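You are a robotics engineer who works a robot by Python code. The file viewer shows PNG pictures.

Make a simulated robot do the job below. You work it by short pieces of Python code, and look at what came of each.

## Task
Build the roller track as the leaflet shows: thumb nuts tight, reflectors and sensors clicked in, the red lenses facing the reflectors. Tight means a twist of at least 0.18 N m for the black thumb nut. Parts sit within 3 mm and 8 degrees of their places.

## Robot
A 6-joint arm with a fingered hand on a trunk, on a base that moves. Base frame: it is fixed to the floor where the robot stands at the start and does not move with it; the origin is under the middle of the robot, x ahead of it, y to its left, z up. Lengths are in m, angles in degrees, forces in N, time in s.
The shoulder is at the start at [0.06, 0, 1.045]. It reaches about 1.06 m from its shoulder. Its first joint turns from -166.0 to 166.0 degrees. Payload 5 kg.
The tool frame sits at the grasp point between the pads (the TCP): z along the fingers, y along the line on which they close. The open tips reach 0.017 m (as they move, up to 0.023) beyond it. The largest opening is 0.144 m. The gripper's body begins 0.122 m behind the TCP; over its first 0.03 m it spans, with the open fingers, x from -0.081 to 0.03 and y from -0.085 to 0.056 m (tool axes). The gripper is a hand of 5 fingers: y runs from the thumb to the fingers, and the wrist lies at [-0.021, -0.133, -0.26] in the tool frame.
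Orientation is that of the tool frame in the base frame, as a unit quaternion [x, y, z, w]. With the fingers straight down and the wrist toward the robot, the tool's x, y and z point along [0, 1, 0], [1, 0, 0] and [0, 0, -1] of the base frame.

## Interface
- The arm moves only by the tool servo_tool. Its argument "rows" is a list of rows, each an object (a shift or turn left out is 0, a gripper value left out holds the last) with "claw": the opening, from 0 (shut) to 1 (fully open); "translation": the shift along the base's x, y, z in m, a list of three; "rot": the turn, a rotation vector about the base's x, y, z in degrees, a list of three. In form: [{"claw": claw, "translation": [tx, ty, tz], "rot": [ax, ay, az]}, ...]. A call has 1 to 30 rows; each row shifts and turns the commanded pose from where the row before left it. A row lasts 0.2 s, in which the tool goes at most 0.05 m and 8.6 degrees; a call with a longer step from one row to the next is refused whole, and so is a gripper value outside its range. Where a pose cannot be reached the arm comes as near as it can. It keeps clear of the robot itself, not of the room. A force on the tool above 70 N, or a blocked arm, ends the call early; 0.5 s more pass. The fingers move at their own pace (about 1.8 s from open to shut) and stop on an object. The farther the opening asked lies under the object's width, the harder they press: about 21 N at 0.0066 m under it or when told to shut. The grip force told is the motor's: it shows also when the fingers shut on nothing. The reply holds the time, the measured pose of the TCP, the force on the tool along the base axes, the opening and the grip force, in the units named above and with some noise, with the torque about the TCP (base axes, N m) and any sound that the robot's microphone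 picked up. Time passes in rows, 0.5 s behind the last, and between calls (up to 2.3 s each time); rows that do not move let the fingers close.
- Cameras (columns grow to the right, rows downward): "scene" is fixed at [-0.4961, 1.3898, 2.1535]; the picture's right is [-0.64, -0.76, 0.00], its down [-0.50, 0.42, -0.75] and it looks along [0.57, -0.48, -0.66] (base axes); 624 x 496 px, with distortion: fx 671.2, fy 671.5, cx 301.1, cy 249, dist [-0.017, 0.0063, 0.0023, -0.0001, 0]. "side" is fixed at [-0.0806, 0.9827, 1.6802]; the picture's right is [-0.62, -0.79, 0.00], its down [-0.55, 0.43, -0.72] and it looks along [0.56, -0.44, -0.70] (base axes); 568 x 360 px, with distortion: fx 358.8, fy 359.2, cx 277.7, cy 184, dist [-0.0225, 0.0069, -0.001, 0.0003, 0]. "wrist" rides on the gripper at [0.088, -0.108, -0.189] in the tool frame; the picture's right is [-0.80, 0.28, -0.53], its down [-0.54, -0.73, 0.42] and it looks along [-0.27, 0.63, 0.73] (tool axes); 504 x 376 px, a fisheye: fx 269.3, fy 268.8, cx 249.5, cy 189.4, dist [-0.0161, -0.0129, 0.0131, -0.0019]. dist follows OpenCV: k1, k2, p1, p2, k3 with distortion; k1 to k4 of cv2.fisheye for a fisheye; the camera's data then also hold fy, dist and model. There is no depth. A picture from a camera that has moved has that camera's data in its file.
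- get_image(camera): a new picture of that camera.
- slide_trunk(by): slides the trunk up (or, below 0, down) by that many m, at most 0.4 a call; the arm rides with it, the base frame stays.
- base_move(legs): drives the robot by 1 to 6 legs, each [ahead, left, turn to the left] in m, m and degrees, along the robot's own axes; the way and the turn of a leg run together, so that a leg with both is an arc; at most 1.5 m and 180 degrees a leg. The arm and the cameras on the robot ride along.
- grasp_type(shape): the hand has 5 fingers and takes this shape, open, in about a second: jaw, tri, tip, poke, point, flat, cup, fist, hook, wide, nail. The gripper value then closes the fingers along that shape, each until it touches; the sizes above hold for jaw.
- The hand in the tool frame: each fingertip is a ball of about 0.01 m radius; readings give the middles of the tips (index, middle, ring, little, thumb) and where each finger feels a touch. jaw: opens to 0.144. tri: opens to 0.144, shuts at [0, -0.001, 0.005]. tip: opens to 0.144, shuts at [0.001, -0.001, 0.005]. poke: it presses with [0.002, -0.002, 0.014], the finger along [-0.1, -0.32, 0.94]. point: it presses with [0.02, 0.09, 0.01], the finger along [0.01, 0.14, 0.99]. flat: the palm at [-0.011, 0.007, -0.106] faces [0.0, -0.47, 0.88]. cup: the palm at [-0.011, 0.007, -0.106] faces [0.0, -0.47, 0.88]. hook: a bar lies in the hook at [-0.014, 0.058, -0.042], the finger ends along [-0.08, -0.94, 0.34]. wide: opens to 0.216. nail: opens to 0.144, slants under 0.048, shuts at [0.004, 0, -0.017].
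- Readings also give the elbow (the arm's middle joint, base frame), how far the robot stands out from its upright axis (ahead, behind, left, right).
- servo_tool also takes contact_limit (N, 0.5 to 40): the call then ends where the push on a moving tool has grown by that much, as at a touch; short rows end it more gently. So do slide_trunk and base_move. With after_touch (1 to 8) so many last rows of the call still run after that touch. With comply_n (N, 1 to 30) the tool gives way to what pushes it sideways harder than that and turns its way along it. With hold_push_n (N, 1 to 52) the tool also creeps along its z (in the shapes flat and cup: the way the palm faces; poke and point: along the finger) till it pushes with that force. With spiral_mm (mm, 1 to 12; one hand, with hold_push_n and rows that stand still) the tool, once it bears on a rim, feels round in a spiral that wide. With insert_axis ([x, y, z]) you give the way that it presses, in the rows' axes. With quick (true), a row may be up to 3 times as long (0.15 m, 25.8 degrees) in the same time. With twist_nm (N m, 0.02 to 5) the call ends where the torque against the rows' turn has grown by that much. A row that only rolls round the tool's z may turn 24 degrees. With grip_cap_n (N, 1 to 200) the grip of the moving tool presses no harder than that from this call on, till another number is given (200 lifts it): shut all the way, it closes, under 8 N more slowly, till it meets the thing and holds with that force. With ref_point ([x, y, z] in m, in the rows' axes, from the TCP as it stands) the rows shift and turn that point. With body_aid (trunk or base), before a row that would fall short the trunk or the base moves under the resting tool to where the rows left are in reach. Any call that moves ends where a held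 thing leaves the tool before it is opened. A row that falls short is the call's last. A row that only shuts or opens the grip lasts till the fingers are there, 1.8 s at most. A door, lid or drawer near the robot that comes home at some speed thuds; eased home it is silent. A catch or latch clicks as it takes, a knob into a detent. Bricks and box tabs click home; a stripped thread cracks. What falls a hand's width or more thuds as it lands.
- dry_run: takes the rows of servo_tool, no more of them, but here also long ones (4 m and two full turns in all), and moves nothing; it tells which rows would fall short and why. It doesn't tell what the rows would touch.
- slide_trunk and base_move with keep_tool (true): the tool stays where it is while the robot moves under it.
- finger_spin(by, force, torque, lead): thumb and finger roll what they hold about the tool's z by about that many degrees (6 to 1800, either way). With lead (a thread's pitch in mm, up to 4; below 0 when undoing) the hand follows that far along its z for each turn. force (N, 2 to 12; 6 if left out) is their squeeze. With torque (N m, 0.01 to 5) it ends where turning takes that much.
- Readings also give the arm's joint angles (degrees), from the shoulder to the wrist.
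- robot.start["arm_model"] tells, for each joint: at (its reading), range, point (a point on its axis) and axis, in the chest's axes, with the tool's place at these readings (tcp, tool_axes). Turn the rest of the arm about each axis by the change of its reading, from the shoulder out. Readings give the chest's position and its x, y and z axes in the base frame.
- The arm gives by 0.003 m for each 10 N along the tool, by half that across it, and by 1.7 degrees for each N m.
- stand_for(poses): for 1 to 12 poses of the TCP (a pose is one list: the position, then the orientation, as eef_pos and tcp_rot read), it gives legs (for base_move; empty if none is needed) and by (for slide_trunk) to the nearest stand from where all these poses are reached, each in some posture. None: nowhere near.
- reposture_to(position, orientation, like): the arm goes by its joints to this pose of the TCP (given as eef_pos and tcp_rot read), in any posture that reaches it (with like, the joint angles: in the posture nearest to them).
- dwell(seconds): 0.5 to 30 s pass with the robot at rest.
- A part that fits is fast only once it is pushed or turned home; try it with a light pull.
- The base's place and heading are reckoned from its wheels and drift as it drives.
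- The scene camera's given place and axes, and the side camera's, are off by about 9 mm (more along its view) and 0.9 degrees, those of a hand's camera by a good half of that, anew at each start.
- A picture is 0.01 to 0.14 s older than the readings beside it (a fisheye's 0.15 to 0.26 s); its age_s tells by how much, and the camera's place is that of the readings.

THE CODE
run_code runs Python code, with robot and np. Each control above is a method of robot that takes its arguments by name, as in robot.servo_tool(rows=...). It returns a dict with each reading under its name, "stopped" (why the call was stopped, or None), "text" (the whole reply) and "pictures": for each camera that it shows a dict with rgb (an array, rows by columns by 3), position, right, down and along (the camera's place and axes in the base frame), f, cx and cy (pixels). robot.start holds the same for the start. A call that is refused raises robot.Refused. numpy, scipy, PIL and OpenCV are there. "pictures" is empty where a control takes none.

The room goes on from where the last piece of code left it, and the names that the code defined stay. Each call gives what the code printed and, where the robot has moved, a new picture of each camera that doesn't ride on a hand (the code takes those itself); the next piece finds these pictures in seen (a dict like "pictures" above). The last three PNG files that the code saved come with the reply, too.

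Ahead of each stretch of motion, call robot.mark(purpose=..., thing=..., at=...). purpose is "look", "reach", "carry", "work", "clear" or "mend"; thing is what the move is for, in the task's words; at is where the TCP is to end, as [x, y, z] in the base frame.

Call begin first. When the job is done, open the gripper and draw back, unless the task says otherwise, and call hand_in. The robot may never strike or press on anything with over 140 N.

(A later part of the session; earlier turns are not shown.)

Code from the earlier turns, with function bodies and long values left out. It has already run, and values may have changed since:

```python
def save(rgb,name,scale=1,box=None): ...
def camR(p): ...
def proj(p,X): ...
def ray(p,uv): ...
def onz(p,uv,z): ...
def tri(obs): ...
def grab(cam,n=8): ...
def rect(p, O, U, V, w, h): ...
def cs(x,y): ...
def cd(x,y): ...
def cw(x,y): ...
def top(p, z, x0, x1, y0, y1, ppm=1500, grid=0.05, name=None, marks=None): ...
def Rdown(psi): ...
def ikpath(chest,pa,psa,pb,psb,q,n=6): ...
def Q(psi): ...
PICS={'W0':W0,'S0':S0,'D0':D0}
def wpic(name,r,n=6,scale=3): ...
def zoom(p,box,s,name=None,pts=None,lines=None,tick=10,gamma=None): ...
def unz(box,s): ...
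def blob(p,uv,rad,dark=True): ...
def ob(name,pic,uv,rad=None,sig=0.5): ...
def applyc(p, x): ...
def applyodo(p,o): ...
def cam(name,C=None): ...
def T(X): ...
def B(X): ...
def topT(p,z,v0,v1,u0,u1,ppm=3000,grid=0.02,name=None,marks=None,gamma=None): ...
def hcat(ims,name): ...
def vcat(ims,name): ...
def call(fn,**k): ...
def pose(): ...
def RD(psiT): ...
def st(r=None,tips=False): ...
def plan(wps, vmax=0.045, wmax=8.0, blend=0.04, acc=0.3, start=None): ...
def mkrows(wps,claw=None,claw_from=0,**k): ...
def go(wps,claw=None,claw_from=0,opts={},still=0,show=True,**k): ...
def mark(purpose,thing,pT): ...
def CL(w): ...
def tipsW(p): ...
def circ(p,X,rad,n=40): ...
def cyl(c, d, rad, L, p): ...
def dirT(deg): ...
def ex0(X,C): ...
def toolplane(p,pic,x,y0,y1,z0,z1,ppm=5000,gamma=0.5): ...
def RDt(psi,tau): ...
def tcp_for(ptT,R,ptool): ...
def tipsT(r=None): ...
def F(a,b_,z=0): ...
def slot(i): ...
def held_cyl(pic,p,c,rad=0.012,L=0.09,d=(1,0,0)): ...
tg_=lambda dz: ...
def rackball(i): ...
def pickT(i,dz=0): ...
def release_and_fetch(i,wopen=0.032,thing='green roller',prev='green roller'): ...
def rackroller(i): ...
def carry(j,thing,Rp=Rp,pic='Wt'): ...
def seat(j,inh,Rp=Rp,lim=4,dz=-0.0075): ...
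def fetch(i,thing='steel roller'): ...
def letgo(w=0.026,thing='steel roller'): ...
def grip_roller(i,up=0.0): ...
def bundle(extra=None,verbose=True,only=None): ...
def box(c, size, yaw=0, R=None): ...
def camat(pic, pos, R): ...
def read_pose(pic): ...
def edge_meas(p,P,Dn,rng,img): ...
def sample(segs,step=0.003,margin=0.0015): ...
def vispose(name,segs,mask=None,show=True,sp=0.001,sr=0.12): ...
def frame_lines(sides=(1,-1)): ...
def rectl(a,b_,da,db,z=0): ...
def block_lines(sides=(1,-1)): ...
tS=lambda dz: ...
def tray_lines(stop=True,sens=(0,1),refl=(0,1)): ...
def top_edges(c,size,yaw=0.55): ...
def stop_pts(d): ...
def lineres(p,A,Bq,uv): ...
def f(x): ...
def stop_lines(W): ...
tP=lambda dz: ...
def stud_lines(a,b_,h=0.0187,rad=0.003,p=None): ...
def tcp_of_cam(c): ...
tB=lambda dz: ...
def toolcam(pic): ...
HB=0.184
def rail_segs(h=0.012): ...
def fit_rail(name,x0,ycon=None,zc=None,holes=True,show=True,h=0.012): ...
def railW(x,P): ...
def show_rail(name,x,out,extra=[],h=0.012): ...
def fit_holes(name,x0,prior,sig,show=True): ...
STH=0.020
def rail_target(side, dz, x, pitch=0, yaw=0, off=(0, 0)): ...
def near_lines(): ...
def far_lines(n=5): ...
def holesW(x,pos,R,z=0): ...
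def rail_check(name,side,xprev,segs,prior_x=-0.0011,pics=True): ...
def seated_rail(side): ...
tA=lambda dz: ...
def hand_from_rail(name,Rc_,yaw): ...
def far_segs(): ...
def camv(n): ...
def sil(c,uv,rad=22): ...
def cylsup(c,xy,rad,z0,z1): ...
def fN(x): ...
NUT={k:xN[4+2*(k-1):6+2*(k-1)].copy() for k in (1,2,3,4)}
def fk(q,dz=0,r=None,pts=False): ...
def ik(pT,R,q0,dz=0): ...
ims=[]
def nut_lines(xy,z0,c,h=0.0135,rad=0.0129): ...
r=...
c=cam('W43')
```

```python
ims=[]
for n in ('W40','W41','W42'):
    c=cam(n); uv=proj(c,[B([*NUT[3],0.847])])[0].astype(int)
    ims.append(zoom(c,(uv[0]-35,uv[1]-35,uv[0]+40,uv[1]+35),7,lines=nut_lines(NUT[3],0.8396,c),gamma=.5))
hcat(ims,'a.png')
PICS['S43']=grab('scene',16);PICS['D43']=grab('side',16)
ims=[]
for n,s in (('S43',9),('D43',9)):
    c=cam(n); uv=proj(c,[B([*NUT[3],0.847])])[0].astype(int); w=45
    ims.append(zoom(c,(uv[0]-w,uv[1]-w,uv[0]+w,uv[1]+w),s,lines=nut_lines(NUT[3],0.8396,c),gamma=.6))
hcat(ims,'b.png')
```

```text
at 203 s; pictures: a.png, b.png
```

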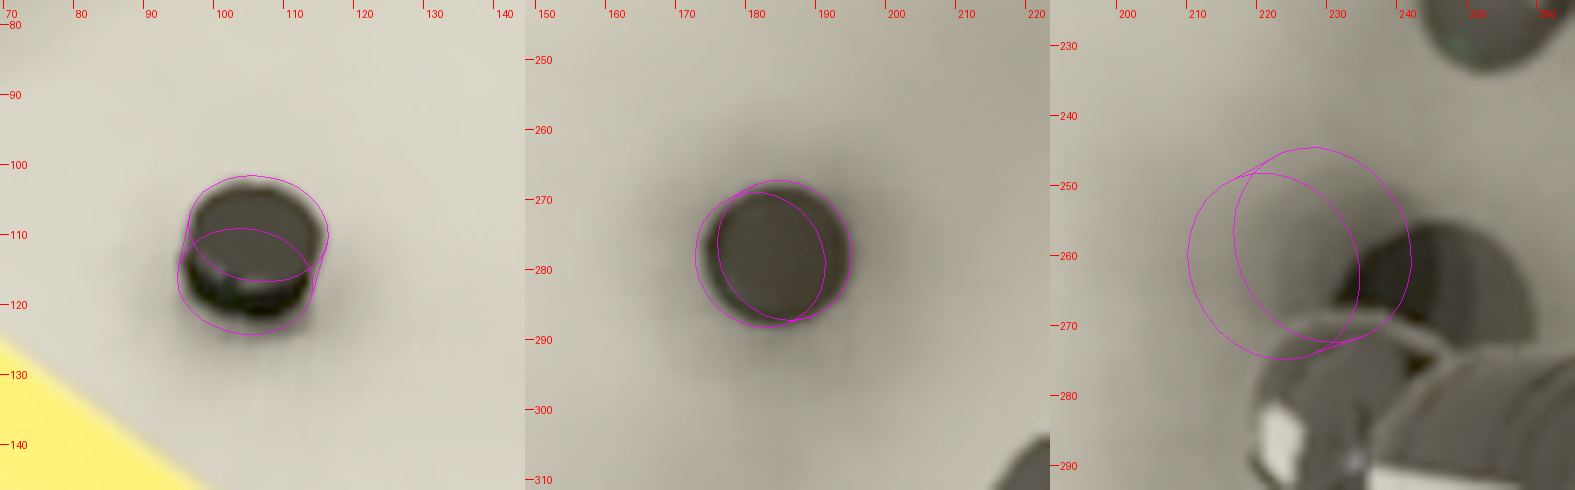

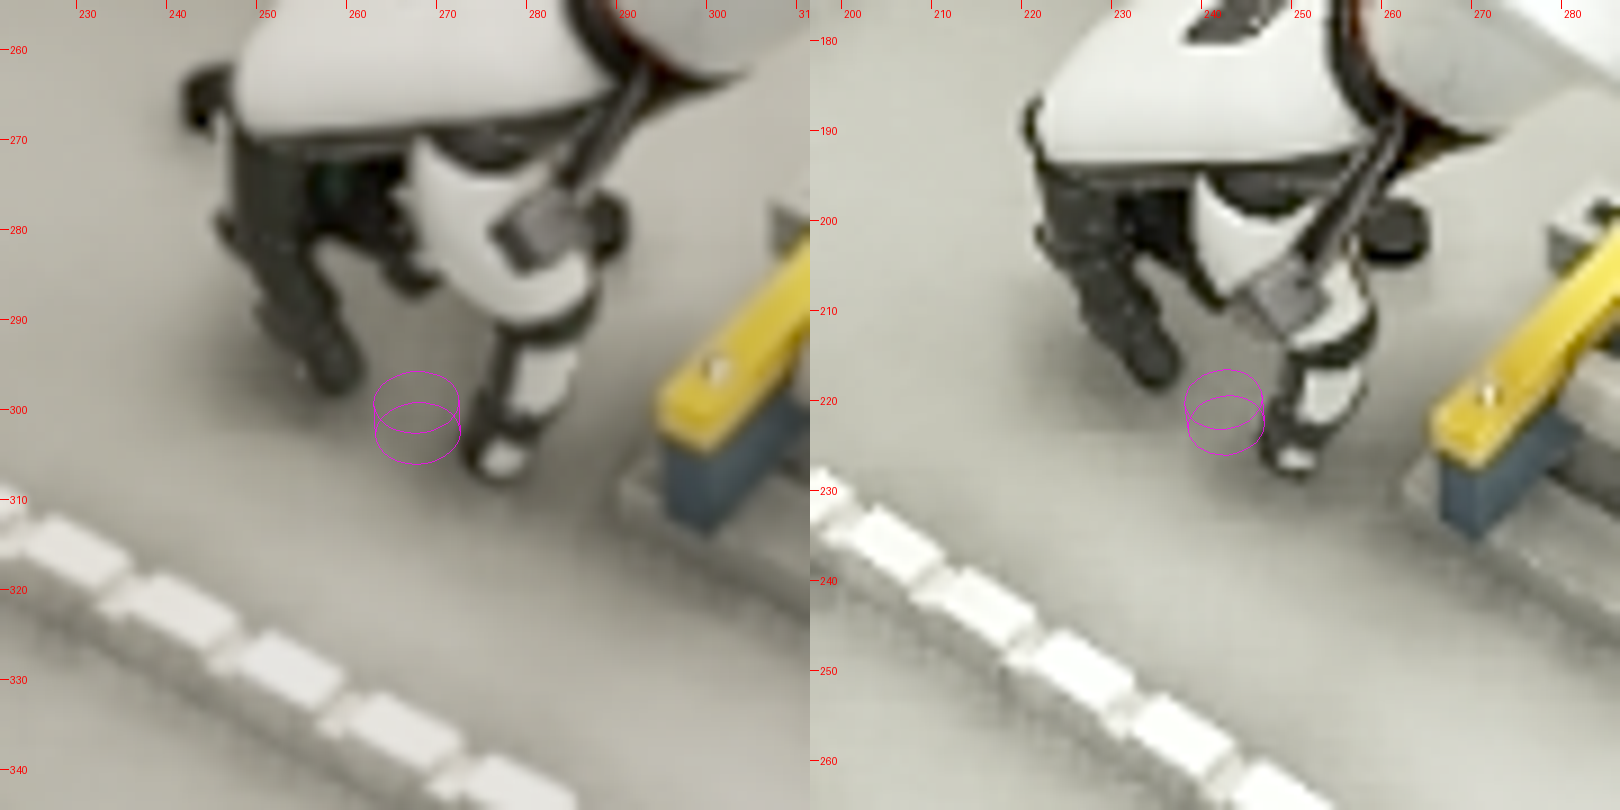

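```python
cS,cD=cam('S43'),cam('D43')
uD=blob(cD,np.array([260.3,201.3]),5); print(uD, T(onz(cD,uD,0.8465)) if True else None)
for k in (1,2,4):
    u=proj(cD,[B([*NUT[k],0.8465])])[0]; print(k,u,blob(cD,u,5))
save(PICS['S43']['rgb'],'a.png',2); save(PICS['D43']['rgb'],'b.png',2)
```

```text
[260.9757 201.4896] [[0.6845 0.3864 0.8465]]
1 [305.4205 163.5492] [309.7005 166.0865]
2 [287.5404 173.5995] [290.3108 171.8284]
4 [225.9511 188.4648] [221.7391 191.2603]
at 203 s; pictures: a.png, b.png
```

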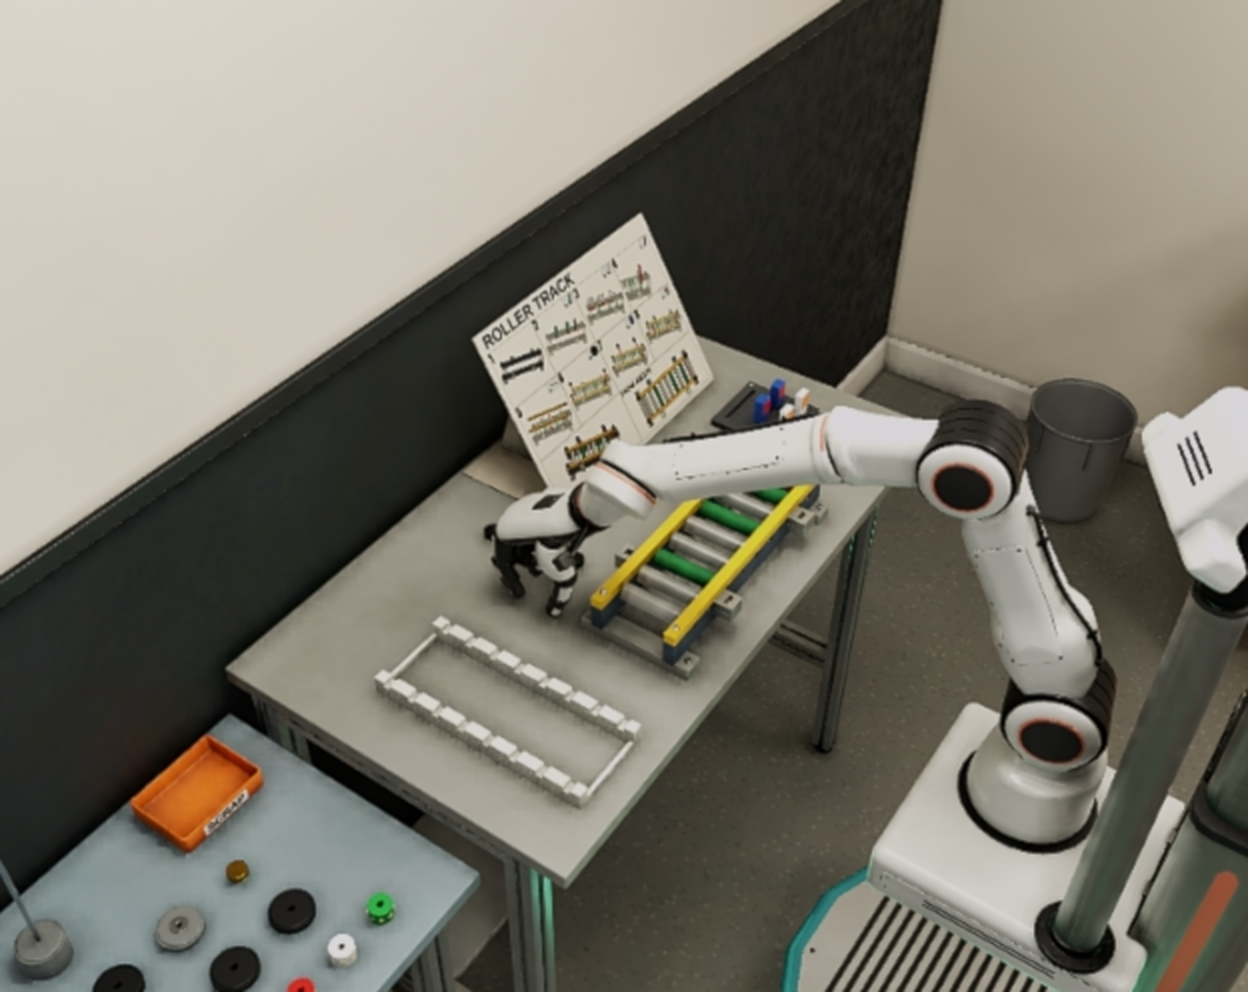

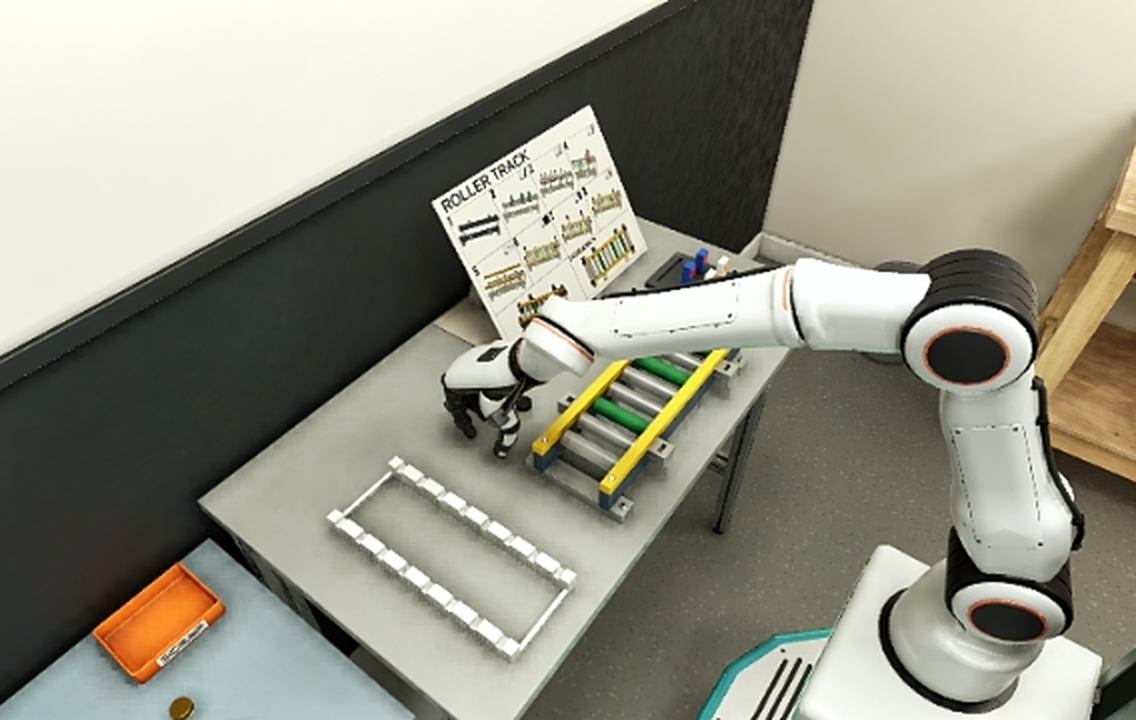

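```python
def onplane(c,uv,u):
    o=T(c['position']); d=T(ray(c,uv)[0]); return o+d*(u-o[1])/d[1]
p0=T(pose()[0])
for uv in [(252.5,227),(256.5,220),(257,215),(259.5,210),(258,204)]:
    print(uv,np.round(onplane(cD,uv,p0[1]-0.005)-p0,3))
for uv in [(235,218),(226,212),(221.5,202),(221,193)]:
    print(uv,np.round(onplane(cD,uv,p0[1]+0.005)-p0,3))
xy=np.array([0.6845,0.3864])
ims=[]
for c in (cS,cD):
    uv=proj(c,[B([*xy,0.847])])[0].astype(int); w=14
    ims.append(zoom(c,(uv[0]-w,uv[1]-w,uv[0]+w,uv[1]+w),26,lines=nut_lines(xy,0.8405,c,h=0.0125,rad=0.0125),gamma=.6))
hcat(ims,'b.png')
```

```text
(252.5, 227) [-0.033 -0.005 -0.02 ]
(256.5, 220) [-0.051 -0.005  0.026]
(257, 215) [-0.055 -0.005  0.05 ]
(259.5, 210) [-0.065 -0.005  0.079]
(258, 204) [-0.061 -0.005  0.101]
(235, 218) [ 0.027  0.005 -0.011]
(226, 212) [ 0.064  0.005 -0.009]
(221.5, 202) [0.078 0.005 0.028]
(221, 193) [0.073 0.005 0.07 ]
at 203 s; pictures: b.png
```

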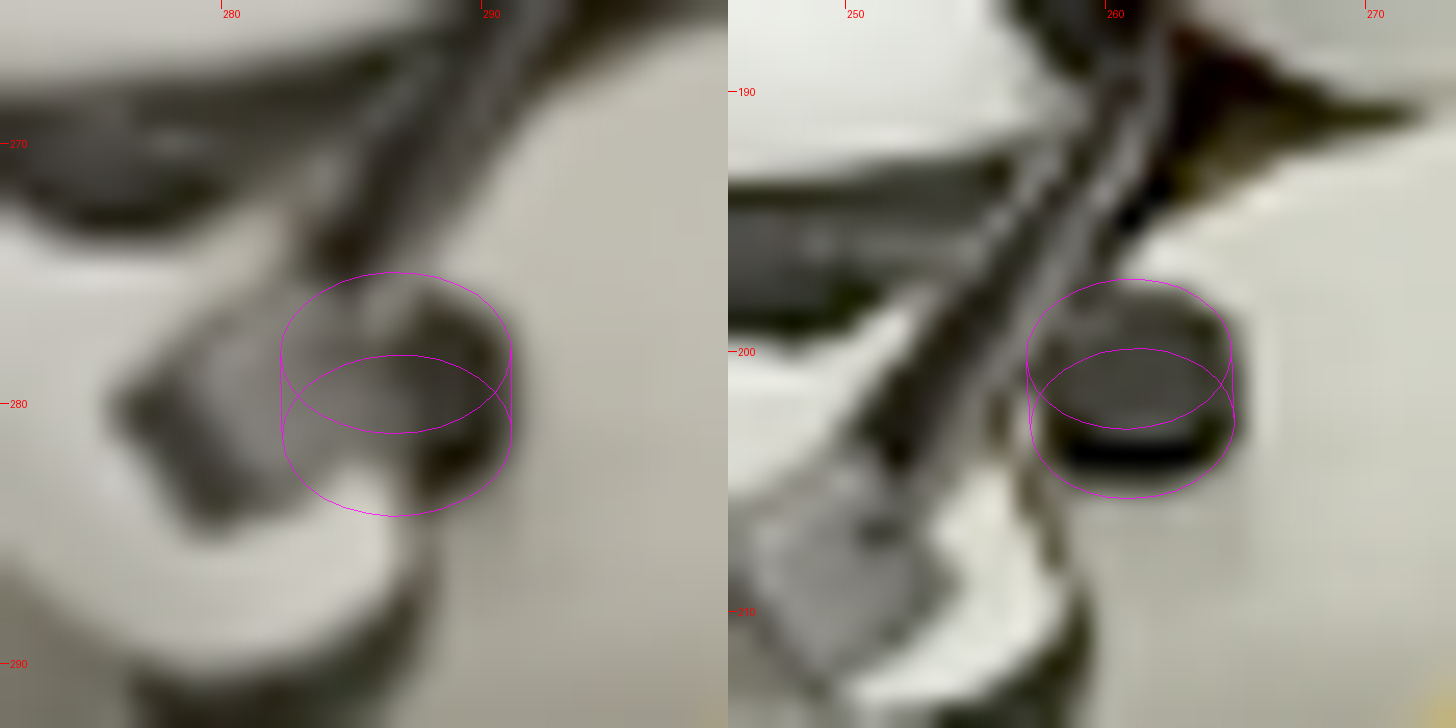

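```python
NUT[3]=np.array([0.6835,0.3857]); p0=T(pose()[0])
mark('reach','thumb nut 1',[*NUT[3],0.858])
r=go([(p0+[0,-0.01,0.025],None),((NUT[3][0]+0.0007,NUT[3][1]+0.02,0.884),RD(0)),((NUT[3][0]+0.0007,NUT[3][1],0.876),RD(0))],vmax=0.025,acc=0.4,blend=0.02)
q=wpic('W44',r)
c=cam('W44'); zoom(c,(200,200,310,310),10,'b.png',lines=nut_lines(NUT[3],0.8405,c,h=0.0125,rad=0.0125),gamma=.5)
```

```text
t 204.8 T [0.684  0.3854 0.8747] psi 0.11 zax [ 0.07 -0.09] F [-1.   0.6  0.5] M [ 0.    0.   -0.02] w 0.0384 gf 0.0 stop None
    | joints allow a turn about the tool's z of: [120.0, 0.0]
at 205 s; pictures: scene, side, W44.png, b.png
```

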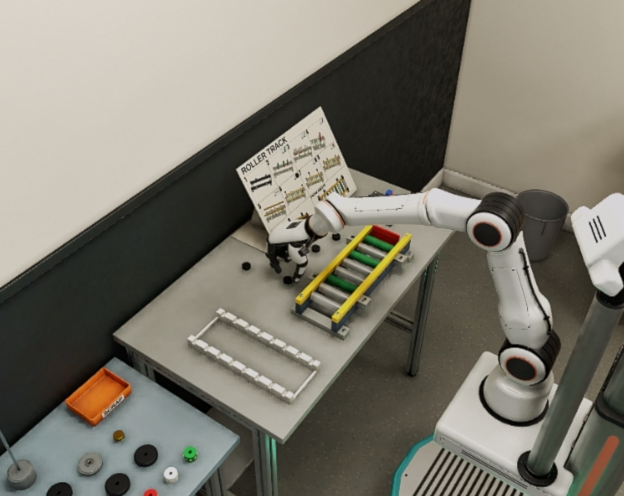

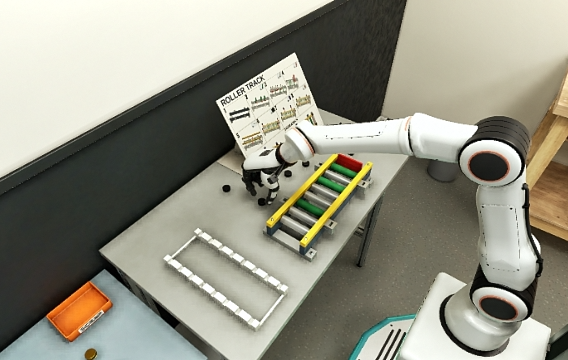

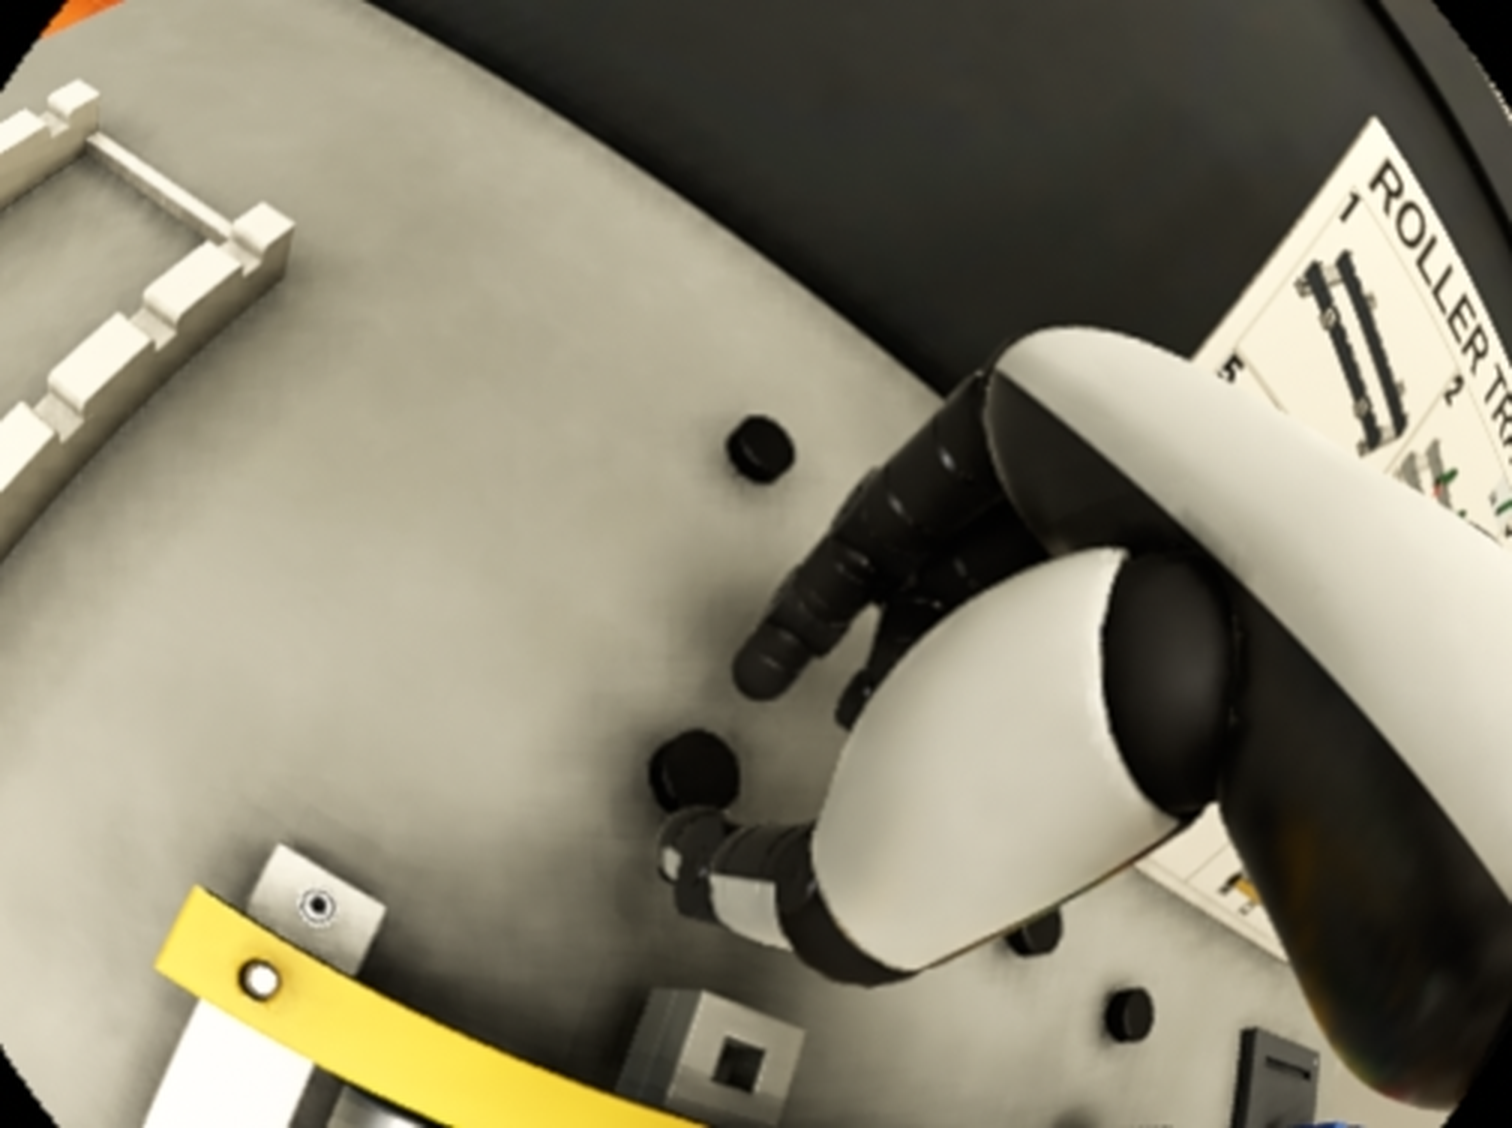

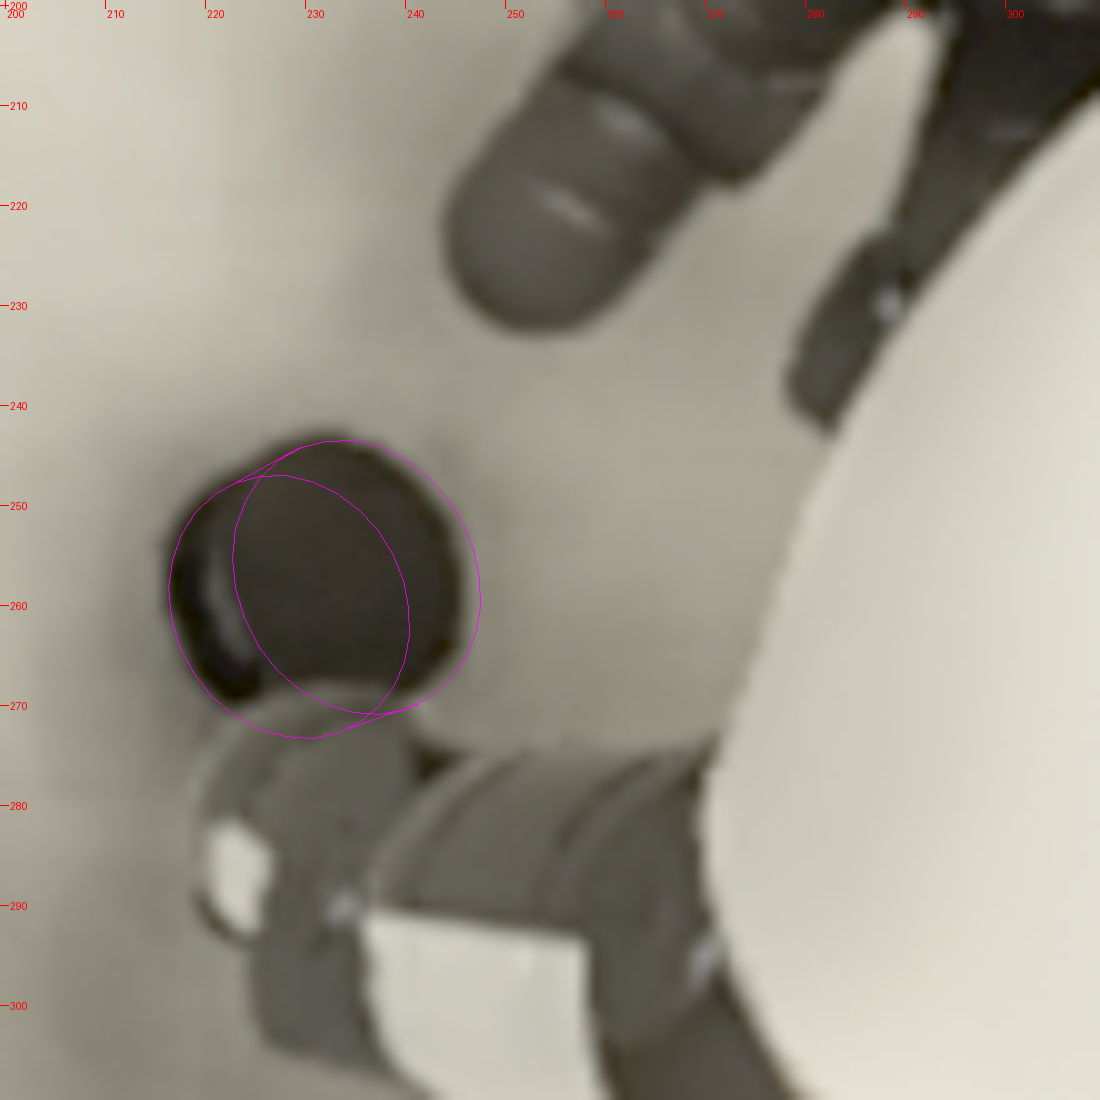

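```python
NUT[3]=np.array([0.6835,0.3866]); Rn=RDt(0,1.5)
tgt=tcp_for([*NUT[3],0.853],Rn,[0,-0.0008,0.005])
r=go([((tgt[0],tgt[1],0.861),Rn),((tgt[0],tgt[1],0.853),Rn)],vmax=[0.005,0.0012],acc=1,blend=0,opts=dict(contact_limit=2))
st(r,tips=True)
q=wpic('W45',r)
c=cam('W45'); zoom(c,(200,200,310,310),10,'b.png',lines=nut_lines(NUT[3],0.8405,c,h=0.0125,rad=0.012),gamma=.5)
```

```text
t 207.2 T [0.6844 0.3874 0.858 ] psi -0.37 zax [1.35 0.31] F [0.1 0.2 0.8] M [-0.026  0.017  0.01 ] w 0.0387 gf 0.1 stop stopped in row 9: the force on the tool changed by as much as was asked; the commanded pose now lies on the row's line, as far along as the tool got
    | touch: [-, -, -, -, [0.0055, -0.0349, 0.017]]
    | joints allow a turn about the tool's z of: [0.0, 0.0]
    | stopped in row 9: the force on the tool changed by as much as was asked; the commanded pose now lies on the row's line, as far along as the tool got
t 207.2 T [0.6844 0.3874 0.858 ] psi -0.37 zax [1.35 0.31] F [0.1 0.2 0.8] M [-0.026  0.017  0.01 ] w 0.0387 gf 0.1 stop stopped in row 9: the force on the tool changed by as much as was asked; the commanded pose now lies on the row's line, as far along as the tool got
    | touch: [-, -, -, -, [0.0055, -0.0349, 0.017]]
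    | joints allow a turn about the tool's z of: [0.0, 0.0]
    | stopped in row 9: the force on the tool changed by as much as was asked; the commanded pose now lies on the row's line, as far along as the tool got
    tips [[-0.0004, 0.029, 0.0066], [-0.0122, -0.006, -0.067], [-0.0352, -0.0106, -0.0797], [-0.0514, -0.0124, -0.0879], [0.0001, -0.0303, 0.0038]] q [-2.7, 18.5, 0.0, 100.2, -10.5, 26.6, -0.8]
at 207 s; pictures: scene, side, W45.png, b.png
```

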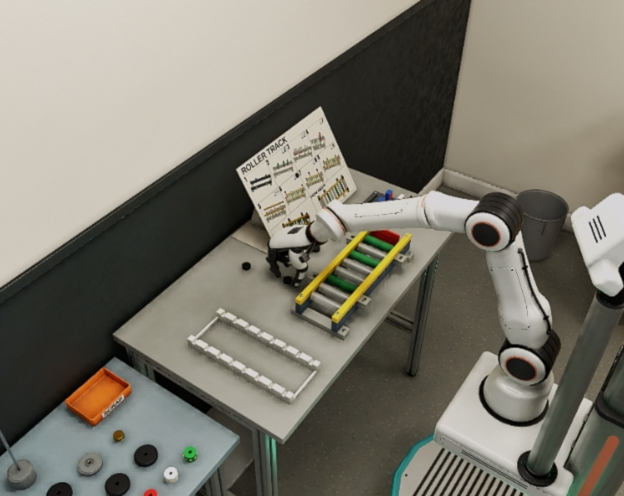

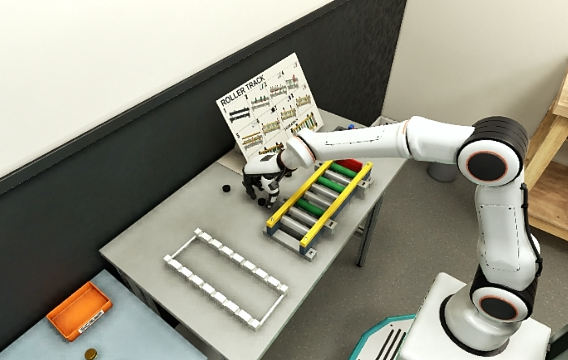

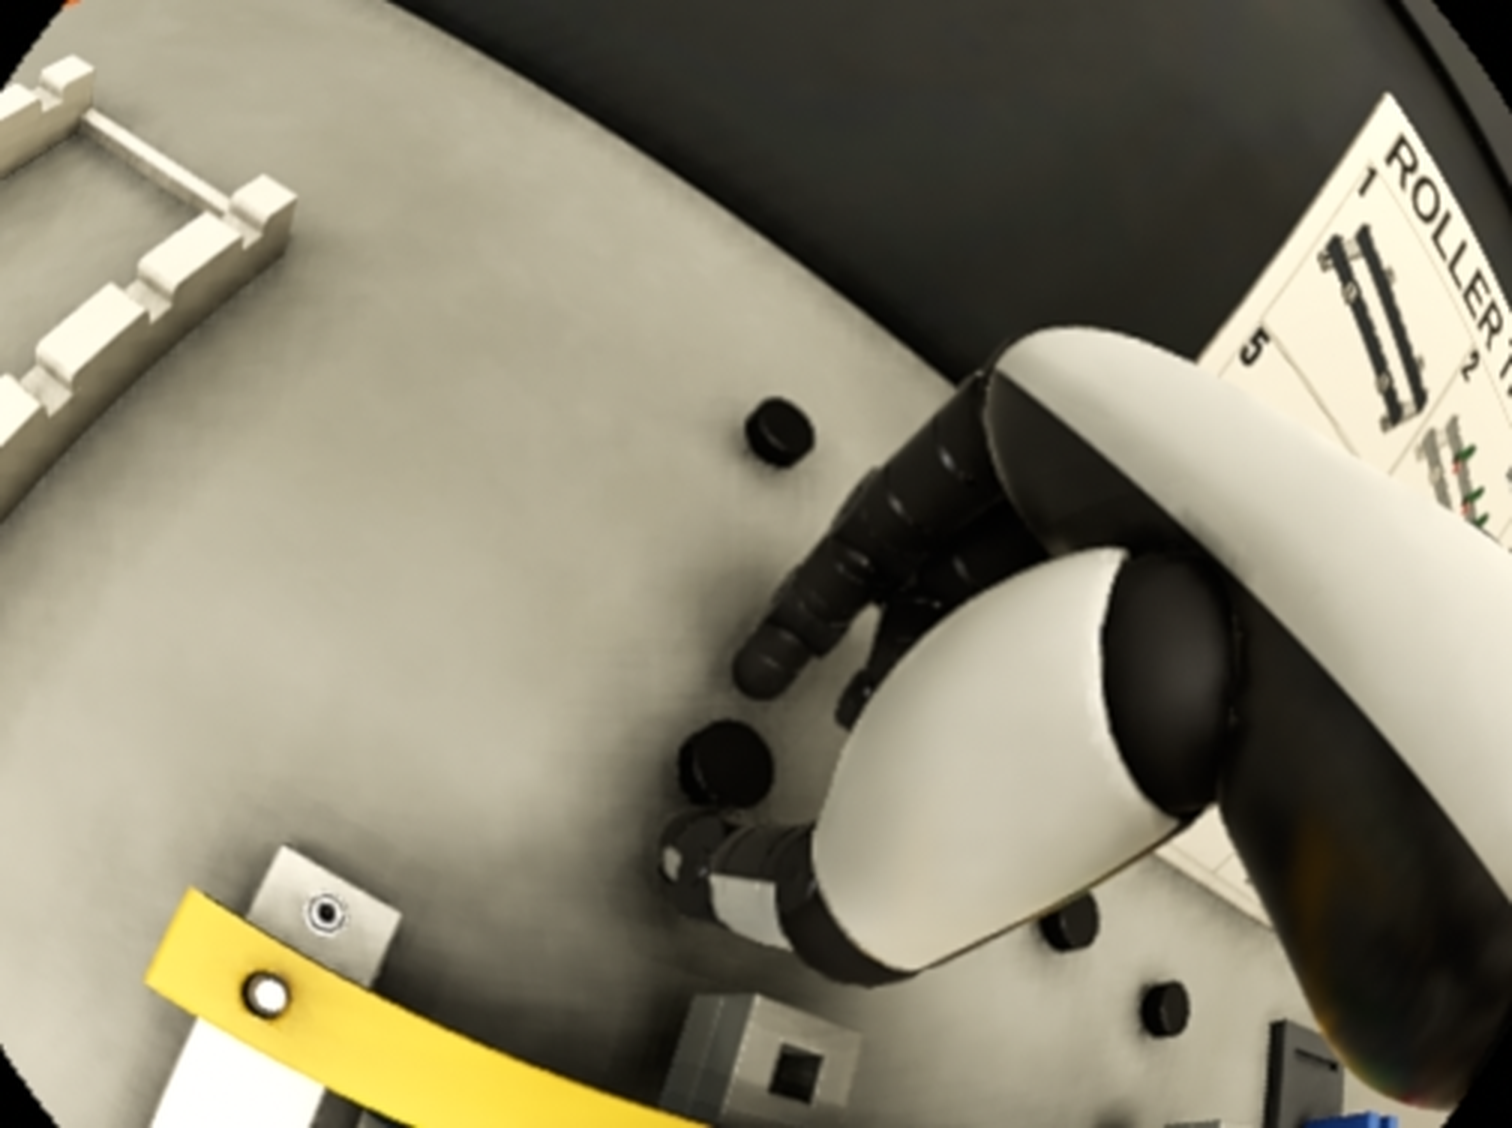

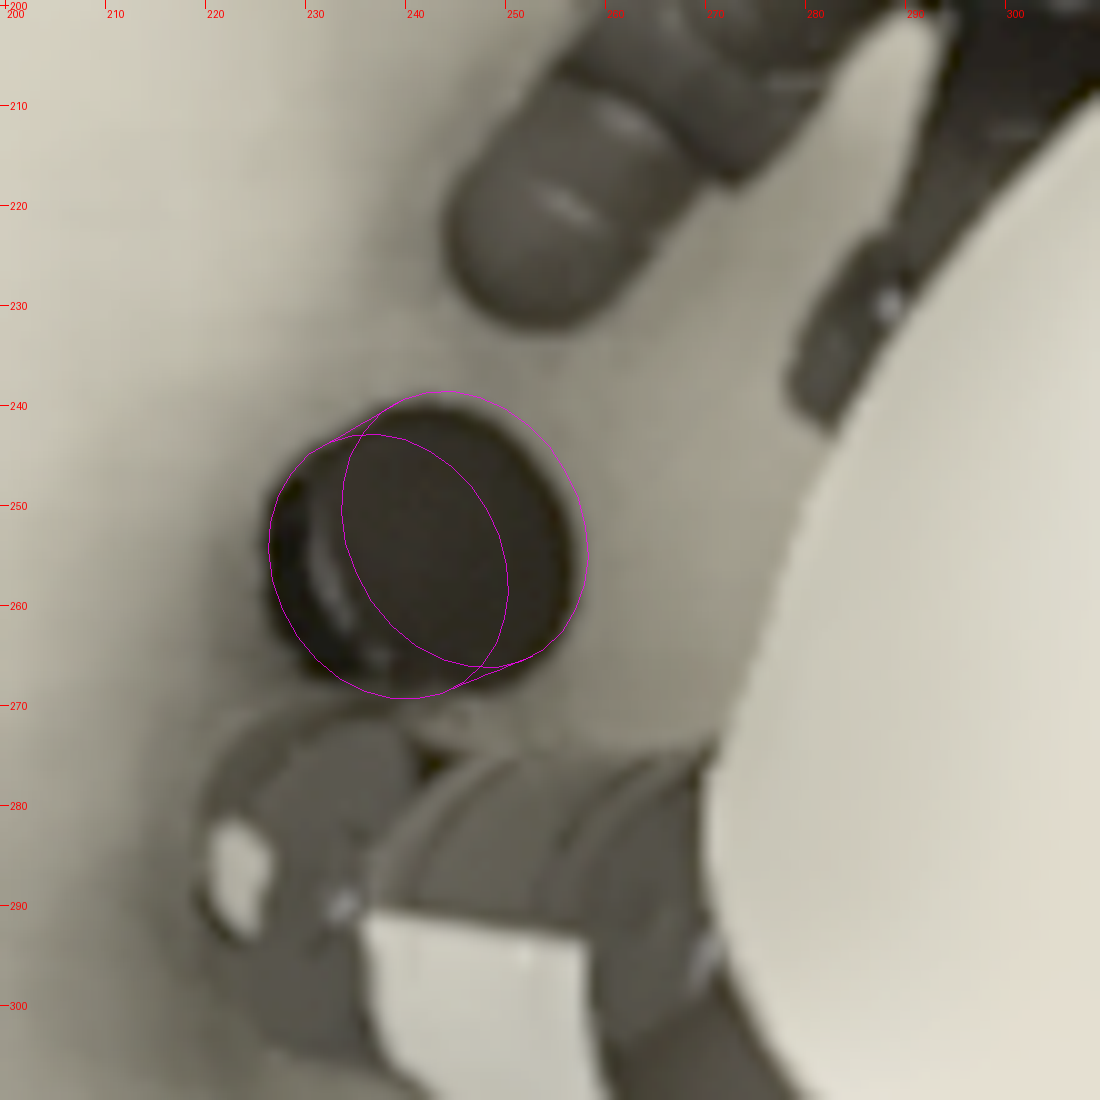

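```python
r=call('servo_tool',rows=[{'claw':0.0},{'translation':[0,0,0]},{'translation':[0,0,0]}],grip_cap_n=7,hold_push_n=2); st(r,tips=True)
q=wpic('W46',r)
c=cam('W46'); zoom(c,(200,200,310,310),10,'b.png',lines=nut_lines(NUT[3],0.8405,c,h=0.0125,rad=0.012),gamma=.5)
```

```text
t 209.1 T [0.6844 0.3872 0.858 ] psi -0.37 zax [1.35 0.31] F [ 0.7 -0.3  2.2] M [0.013 0.048 0.02 ] w 0.0192 gf 6.7 stop None
    | mean force: [-0.76, 0.07, 1.32]
    | touch: [[0.0016, 0.0109, 0.0062], -, -, -, [0.0012, -0.0176, 0.008]]
    | joints allow a turn about the tool's z of: [0.0, 0.0]
    tips [[0.001, 0.0181, 0.0065], [-0.0116, -0.005, -0.0803], [-0.0363, -0.0088, -0.0907], [-0.0516, -0.0081, -0.0994], [0.0004, -0.0226, 0.004]] q [-2.7, 18.5, 0.0, 100.1, -10.5, 26.6, -0.8]
at 209 s; pictures: scene, side, W46.png, b.png
```

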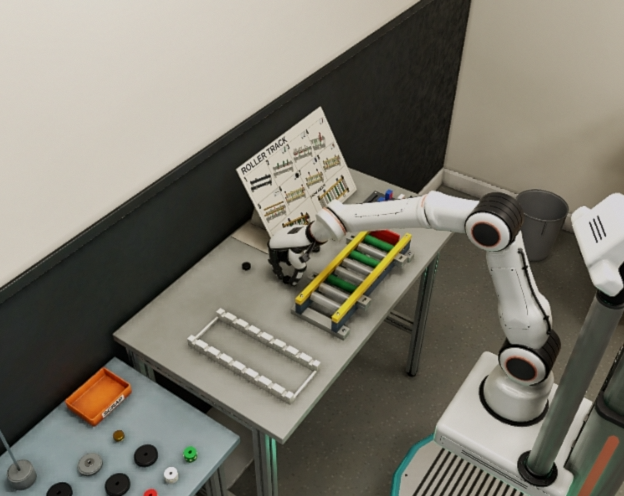

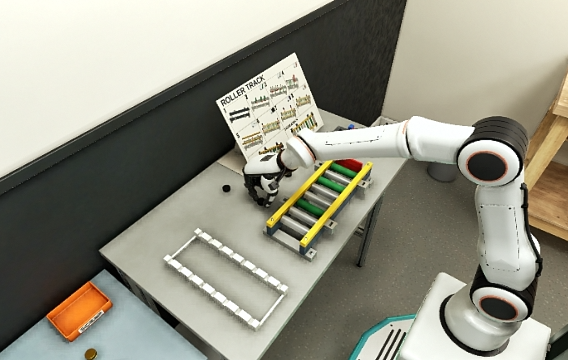

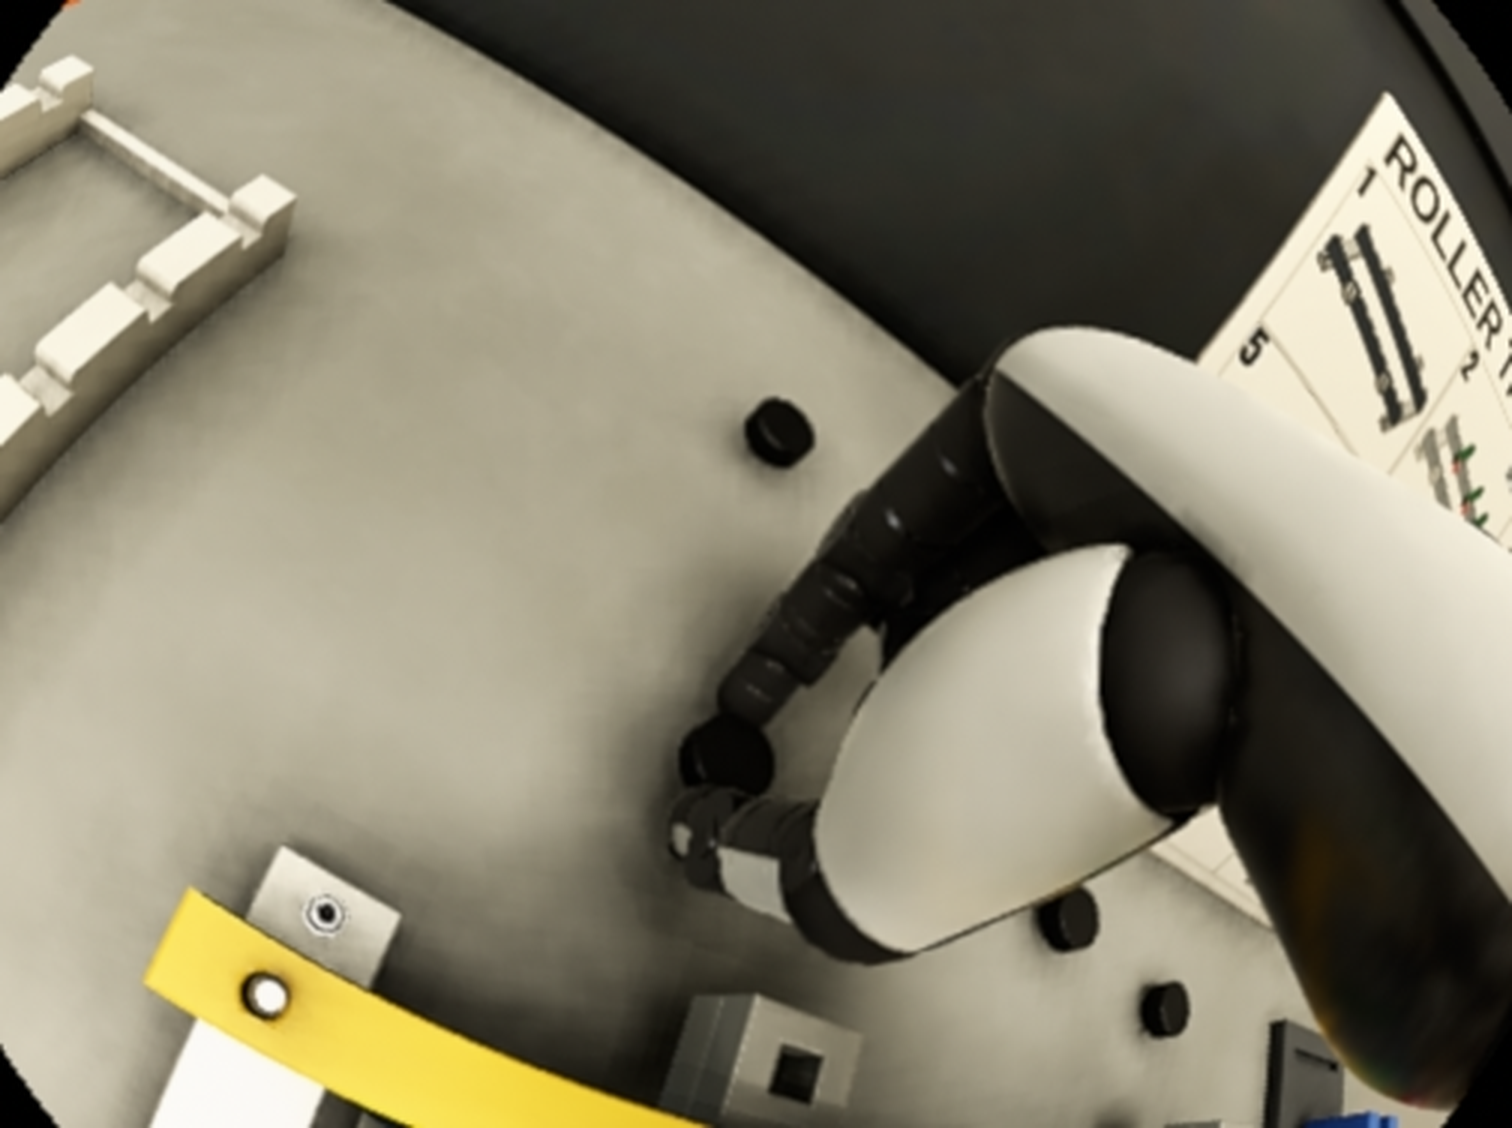

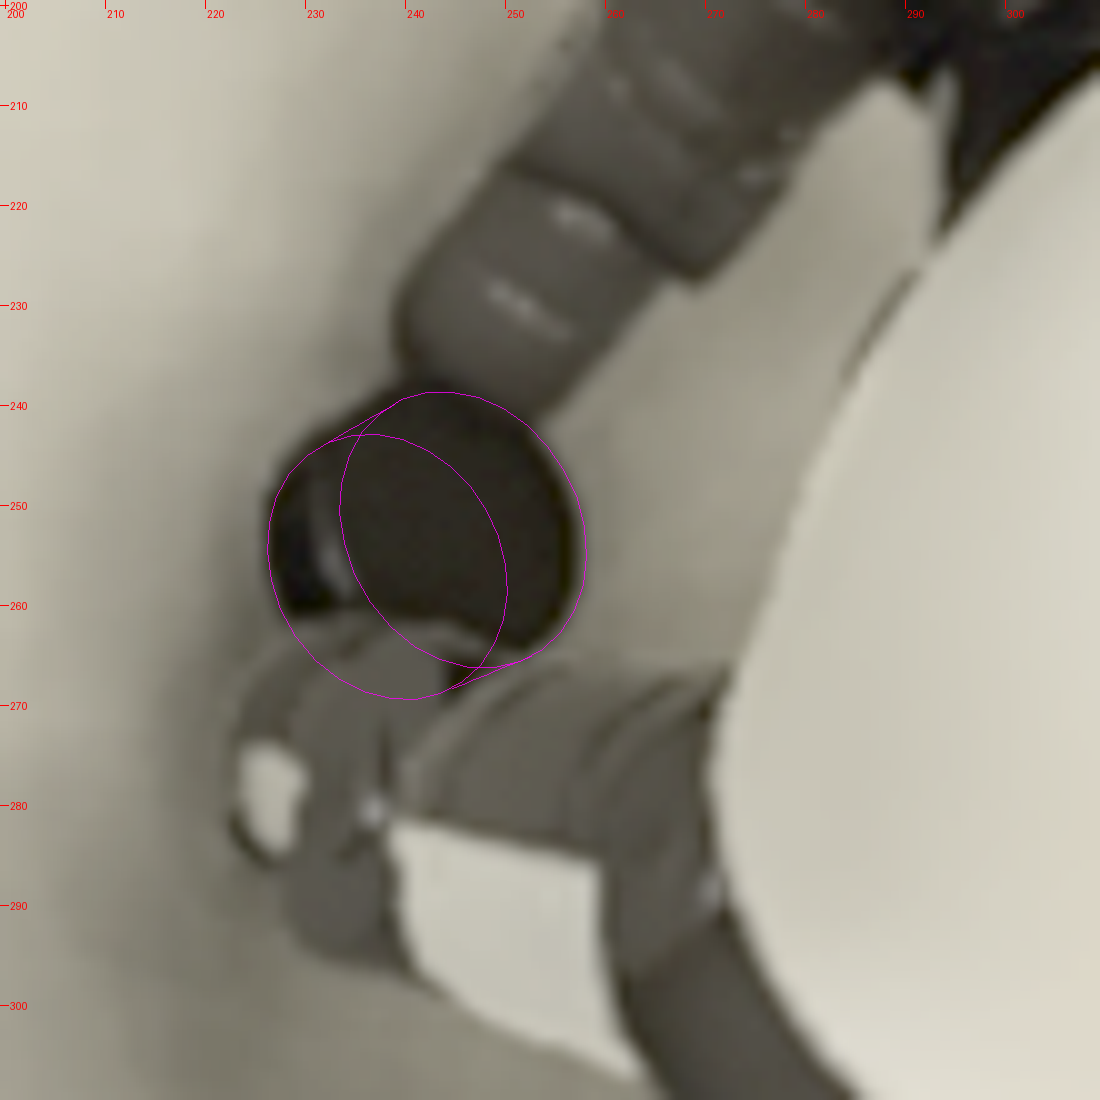

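```python
STUD={'FL':F(0.056,HB,STH),'NL':F(-0.056,HB,STH),'FR':F(0.056,-HB,STH),'NR':F(-0.056,-HB,STH)}
NB=np.array([0.001,-0.0014,0.0187])  # nut's underside in the tool frame (first guess)
p0=T(pose()[0]); s=STUD['FL']
tp=tcp_for(s+[0,0,0.006],Rn,NB)
mark('carry','thumb nut 1',tp-[0,0,0.006])
r=go([(p0+[0,0,0.016],None)],vmax=0.008,acc=1); st(r,tips=True)
q=wpic('W47',r)
c=toolcam(PICS['W47'])
def cylT(c,ctr,rad,h,n=40):
    a=np.linspace(0,2*np.pi,n)
    return [np.c_[ctr[0]+rad*np.cos(a),ctr[1]+rad*np.sin(a),np.full(n,ctr[2]-k*h)] for k in (0,1)]
zoom(c,(200,200,310,310),10,'b.png',lines=cylT(c,NB,0.012,0.0135),gamma=.5)
```

```text
t 210.5 T [0.6859 0.388  0.8737] psi -0.37 zax [1.35 0.31] F [-0.3  0.6 -0.6] M [-0.019  0.005 -0.03 ] w 0.0183 gf 6.9 stop None
    | touch: [[0.0025, 0.011, 0.0067], -, -, -, [0.0003, -0.0136, 0.0058]]
    | joints allow a turn about the tool's z of: [0.0, 0.0]
t 210.5 T [0.6859 0.388  0.8737] psi -0.37 zax [1.35 0.31] F [-0.3  0.6 -0.6] M [-0.019  0.005 -0.03 ] w 0.0183 gf 6.9 stop None
    | touch: [[0.0025, 0.011, 0.0067], -, -, -, [0.0003, -0.0136, 0.0058]]
    | joints allow a turn about the tool's z of: [0.0, 0.0]
    tips [[0.001, 0.0181, 0.0065], [-0.0121, -0.0024, -0.0824], [-0.035, -0.0074, -0.0921], [-0.052, -0.0077, -0.0998], [0.0015, -0.0231, 0.005]] q [-2.7, 17.5, 0.0, 99.3, -10.9, 28.7, -1.5]
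at 211 s; pictures: scene, side, W47.png, b.png
```

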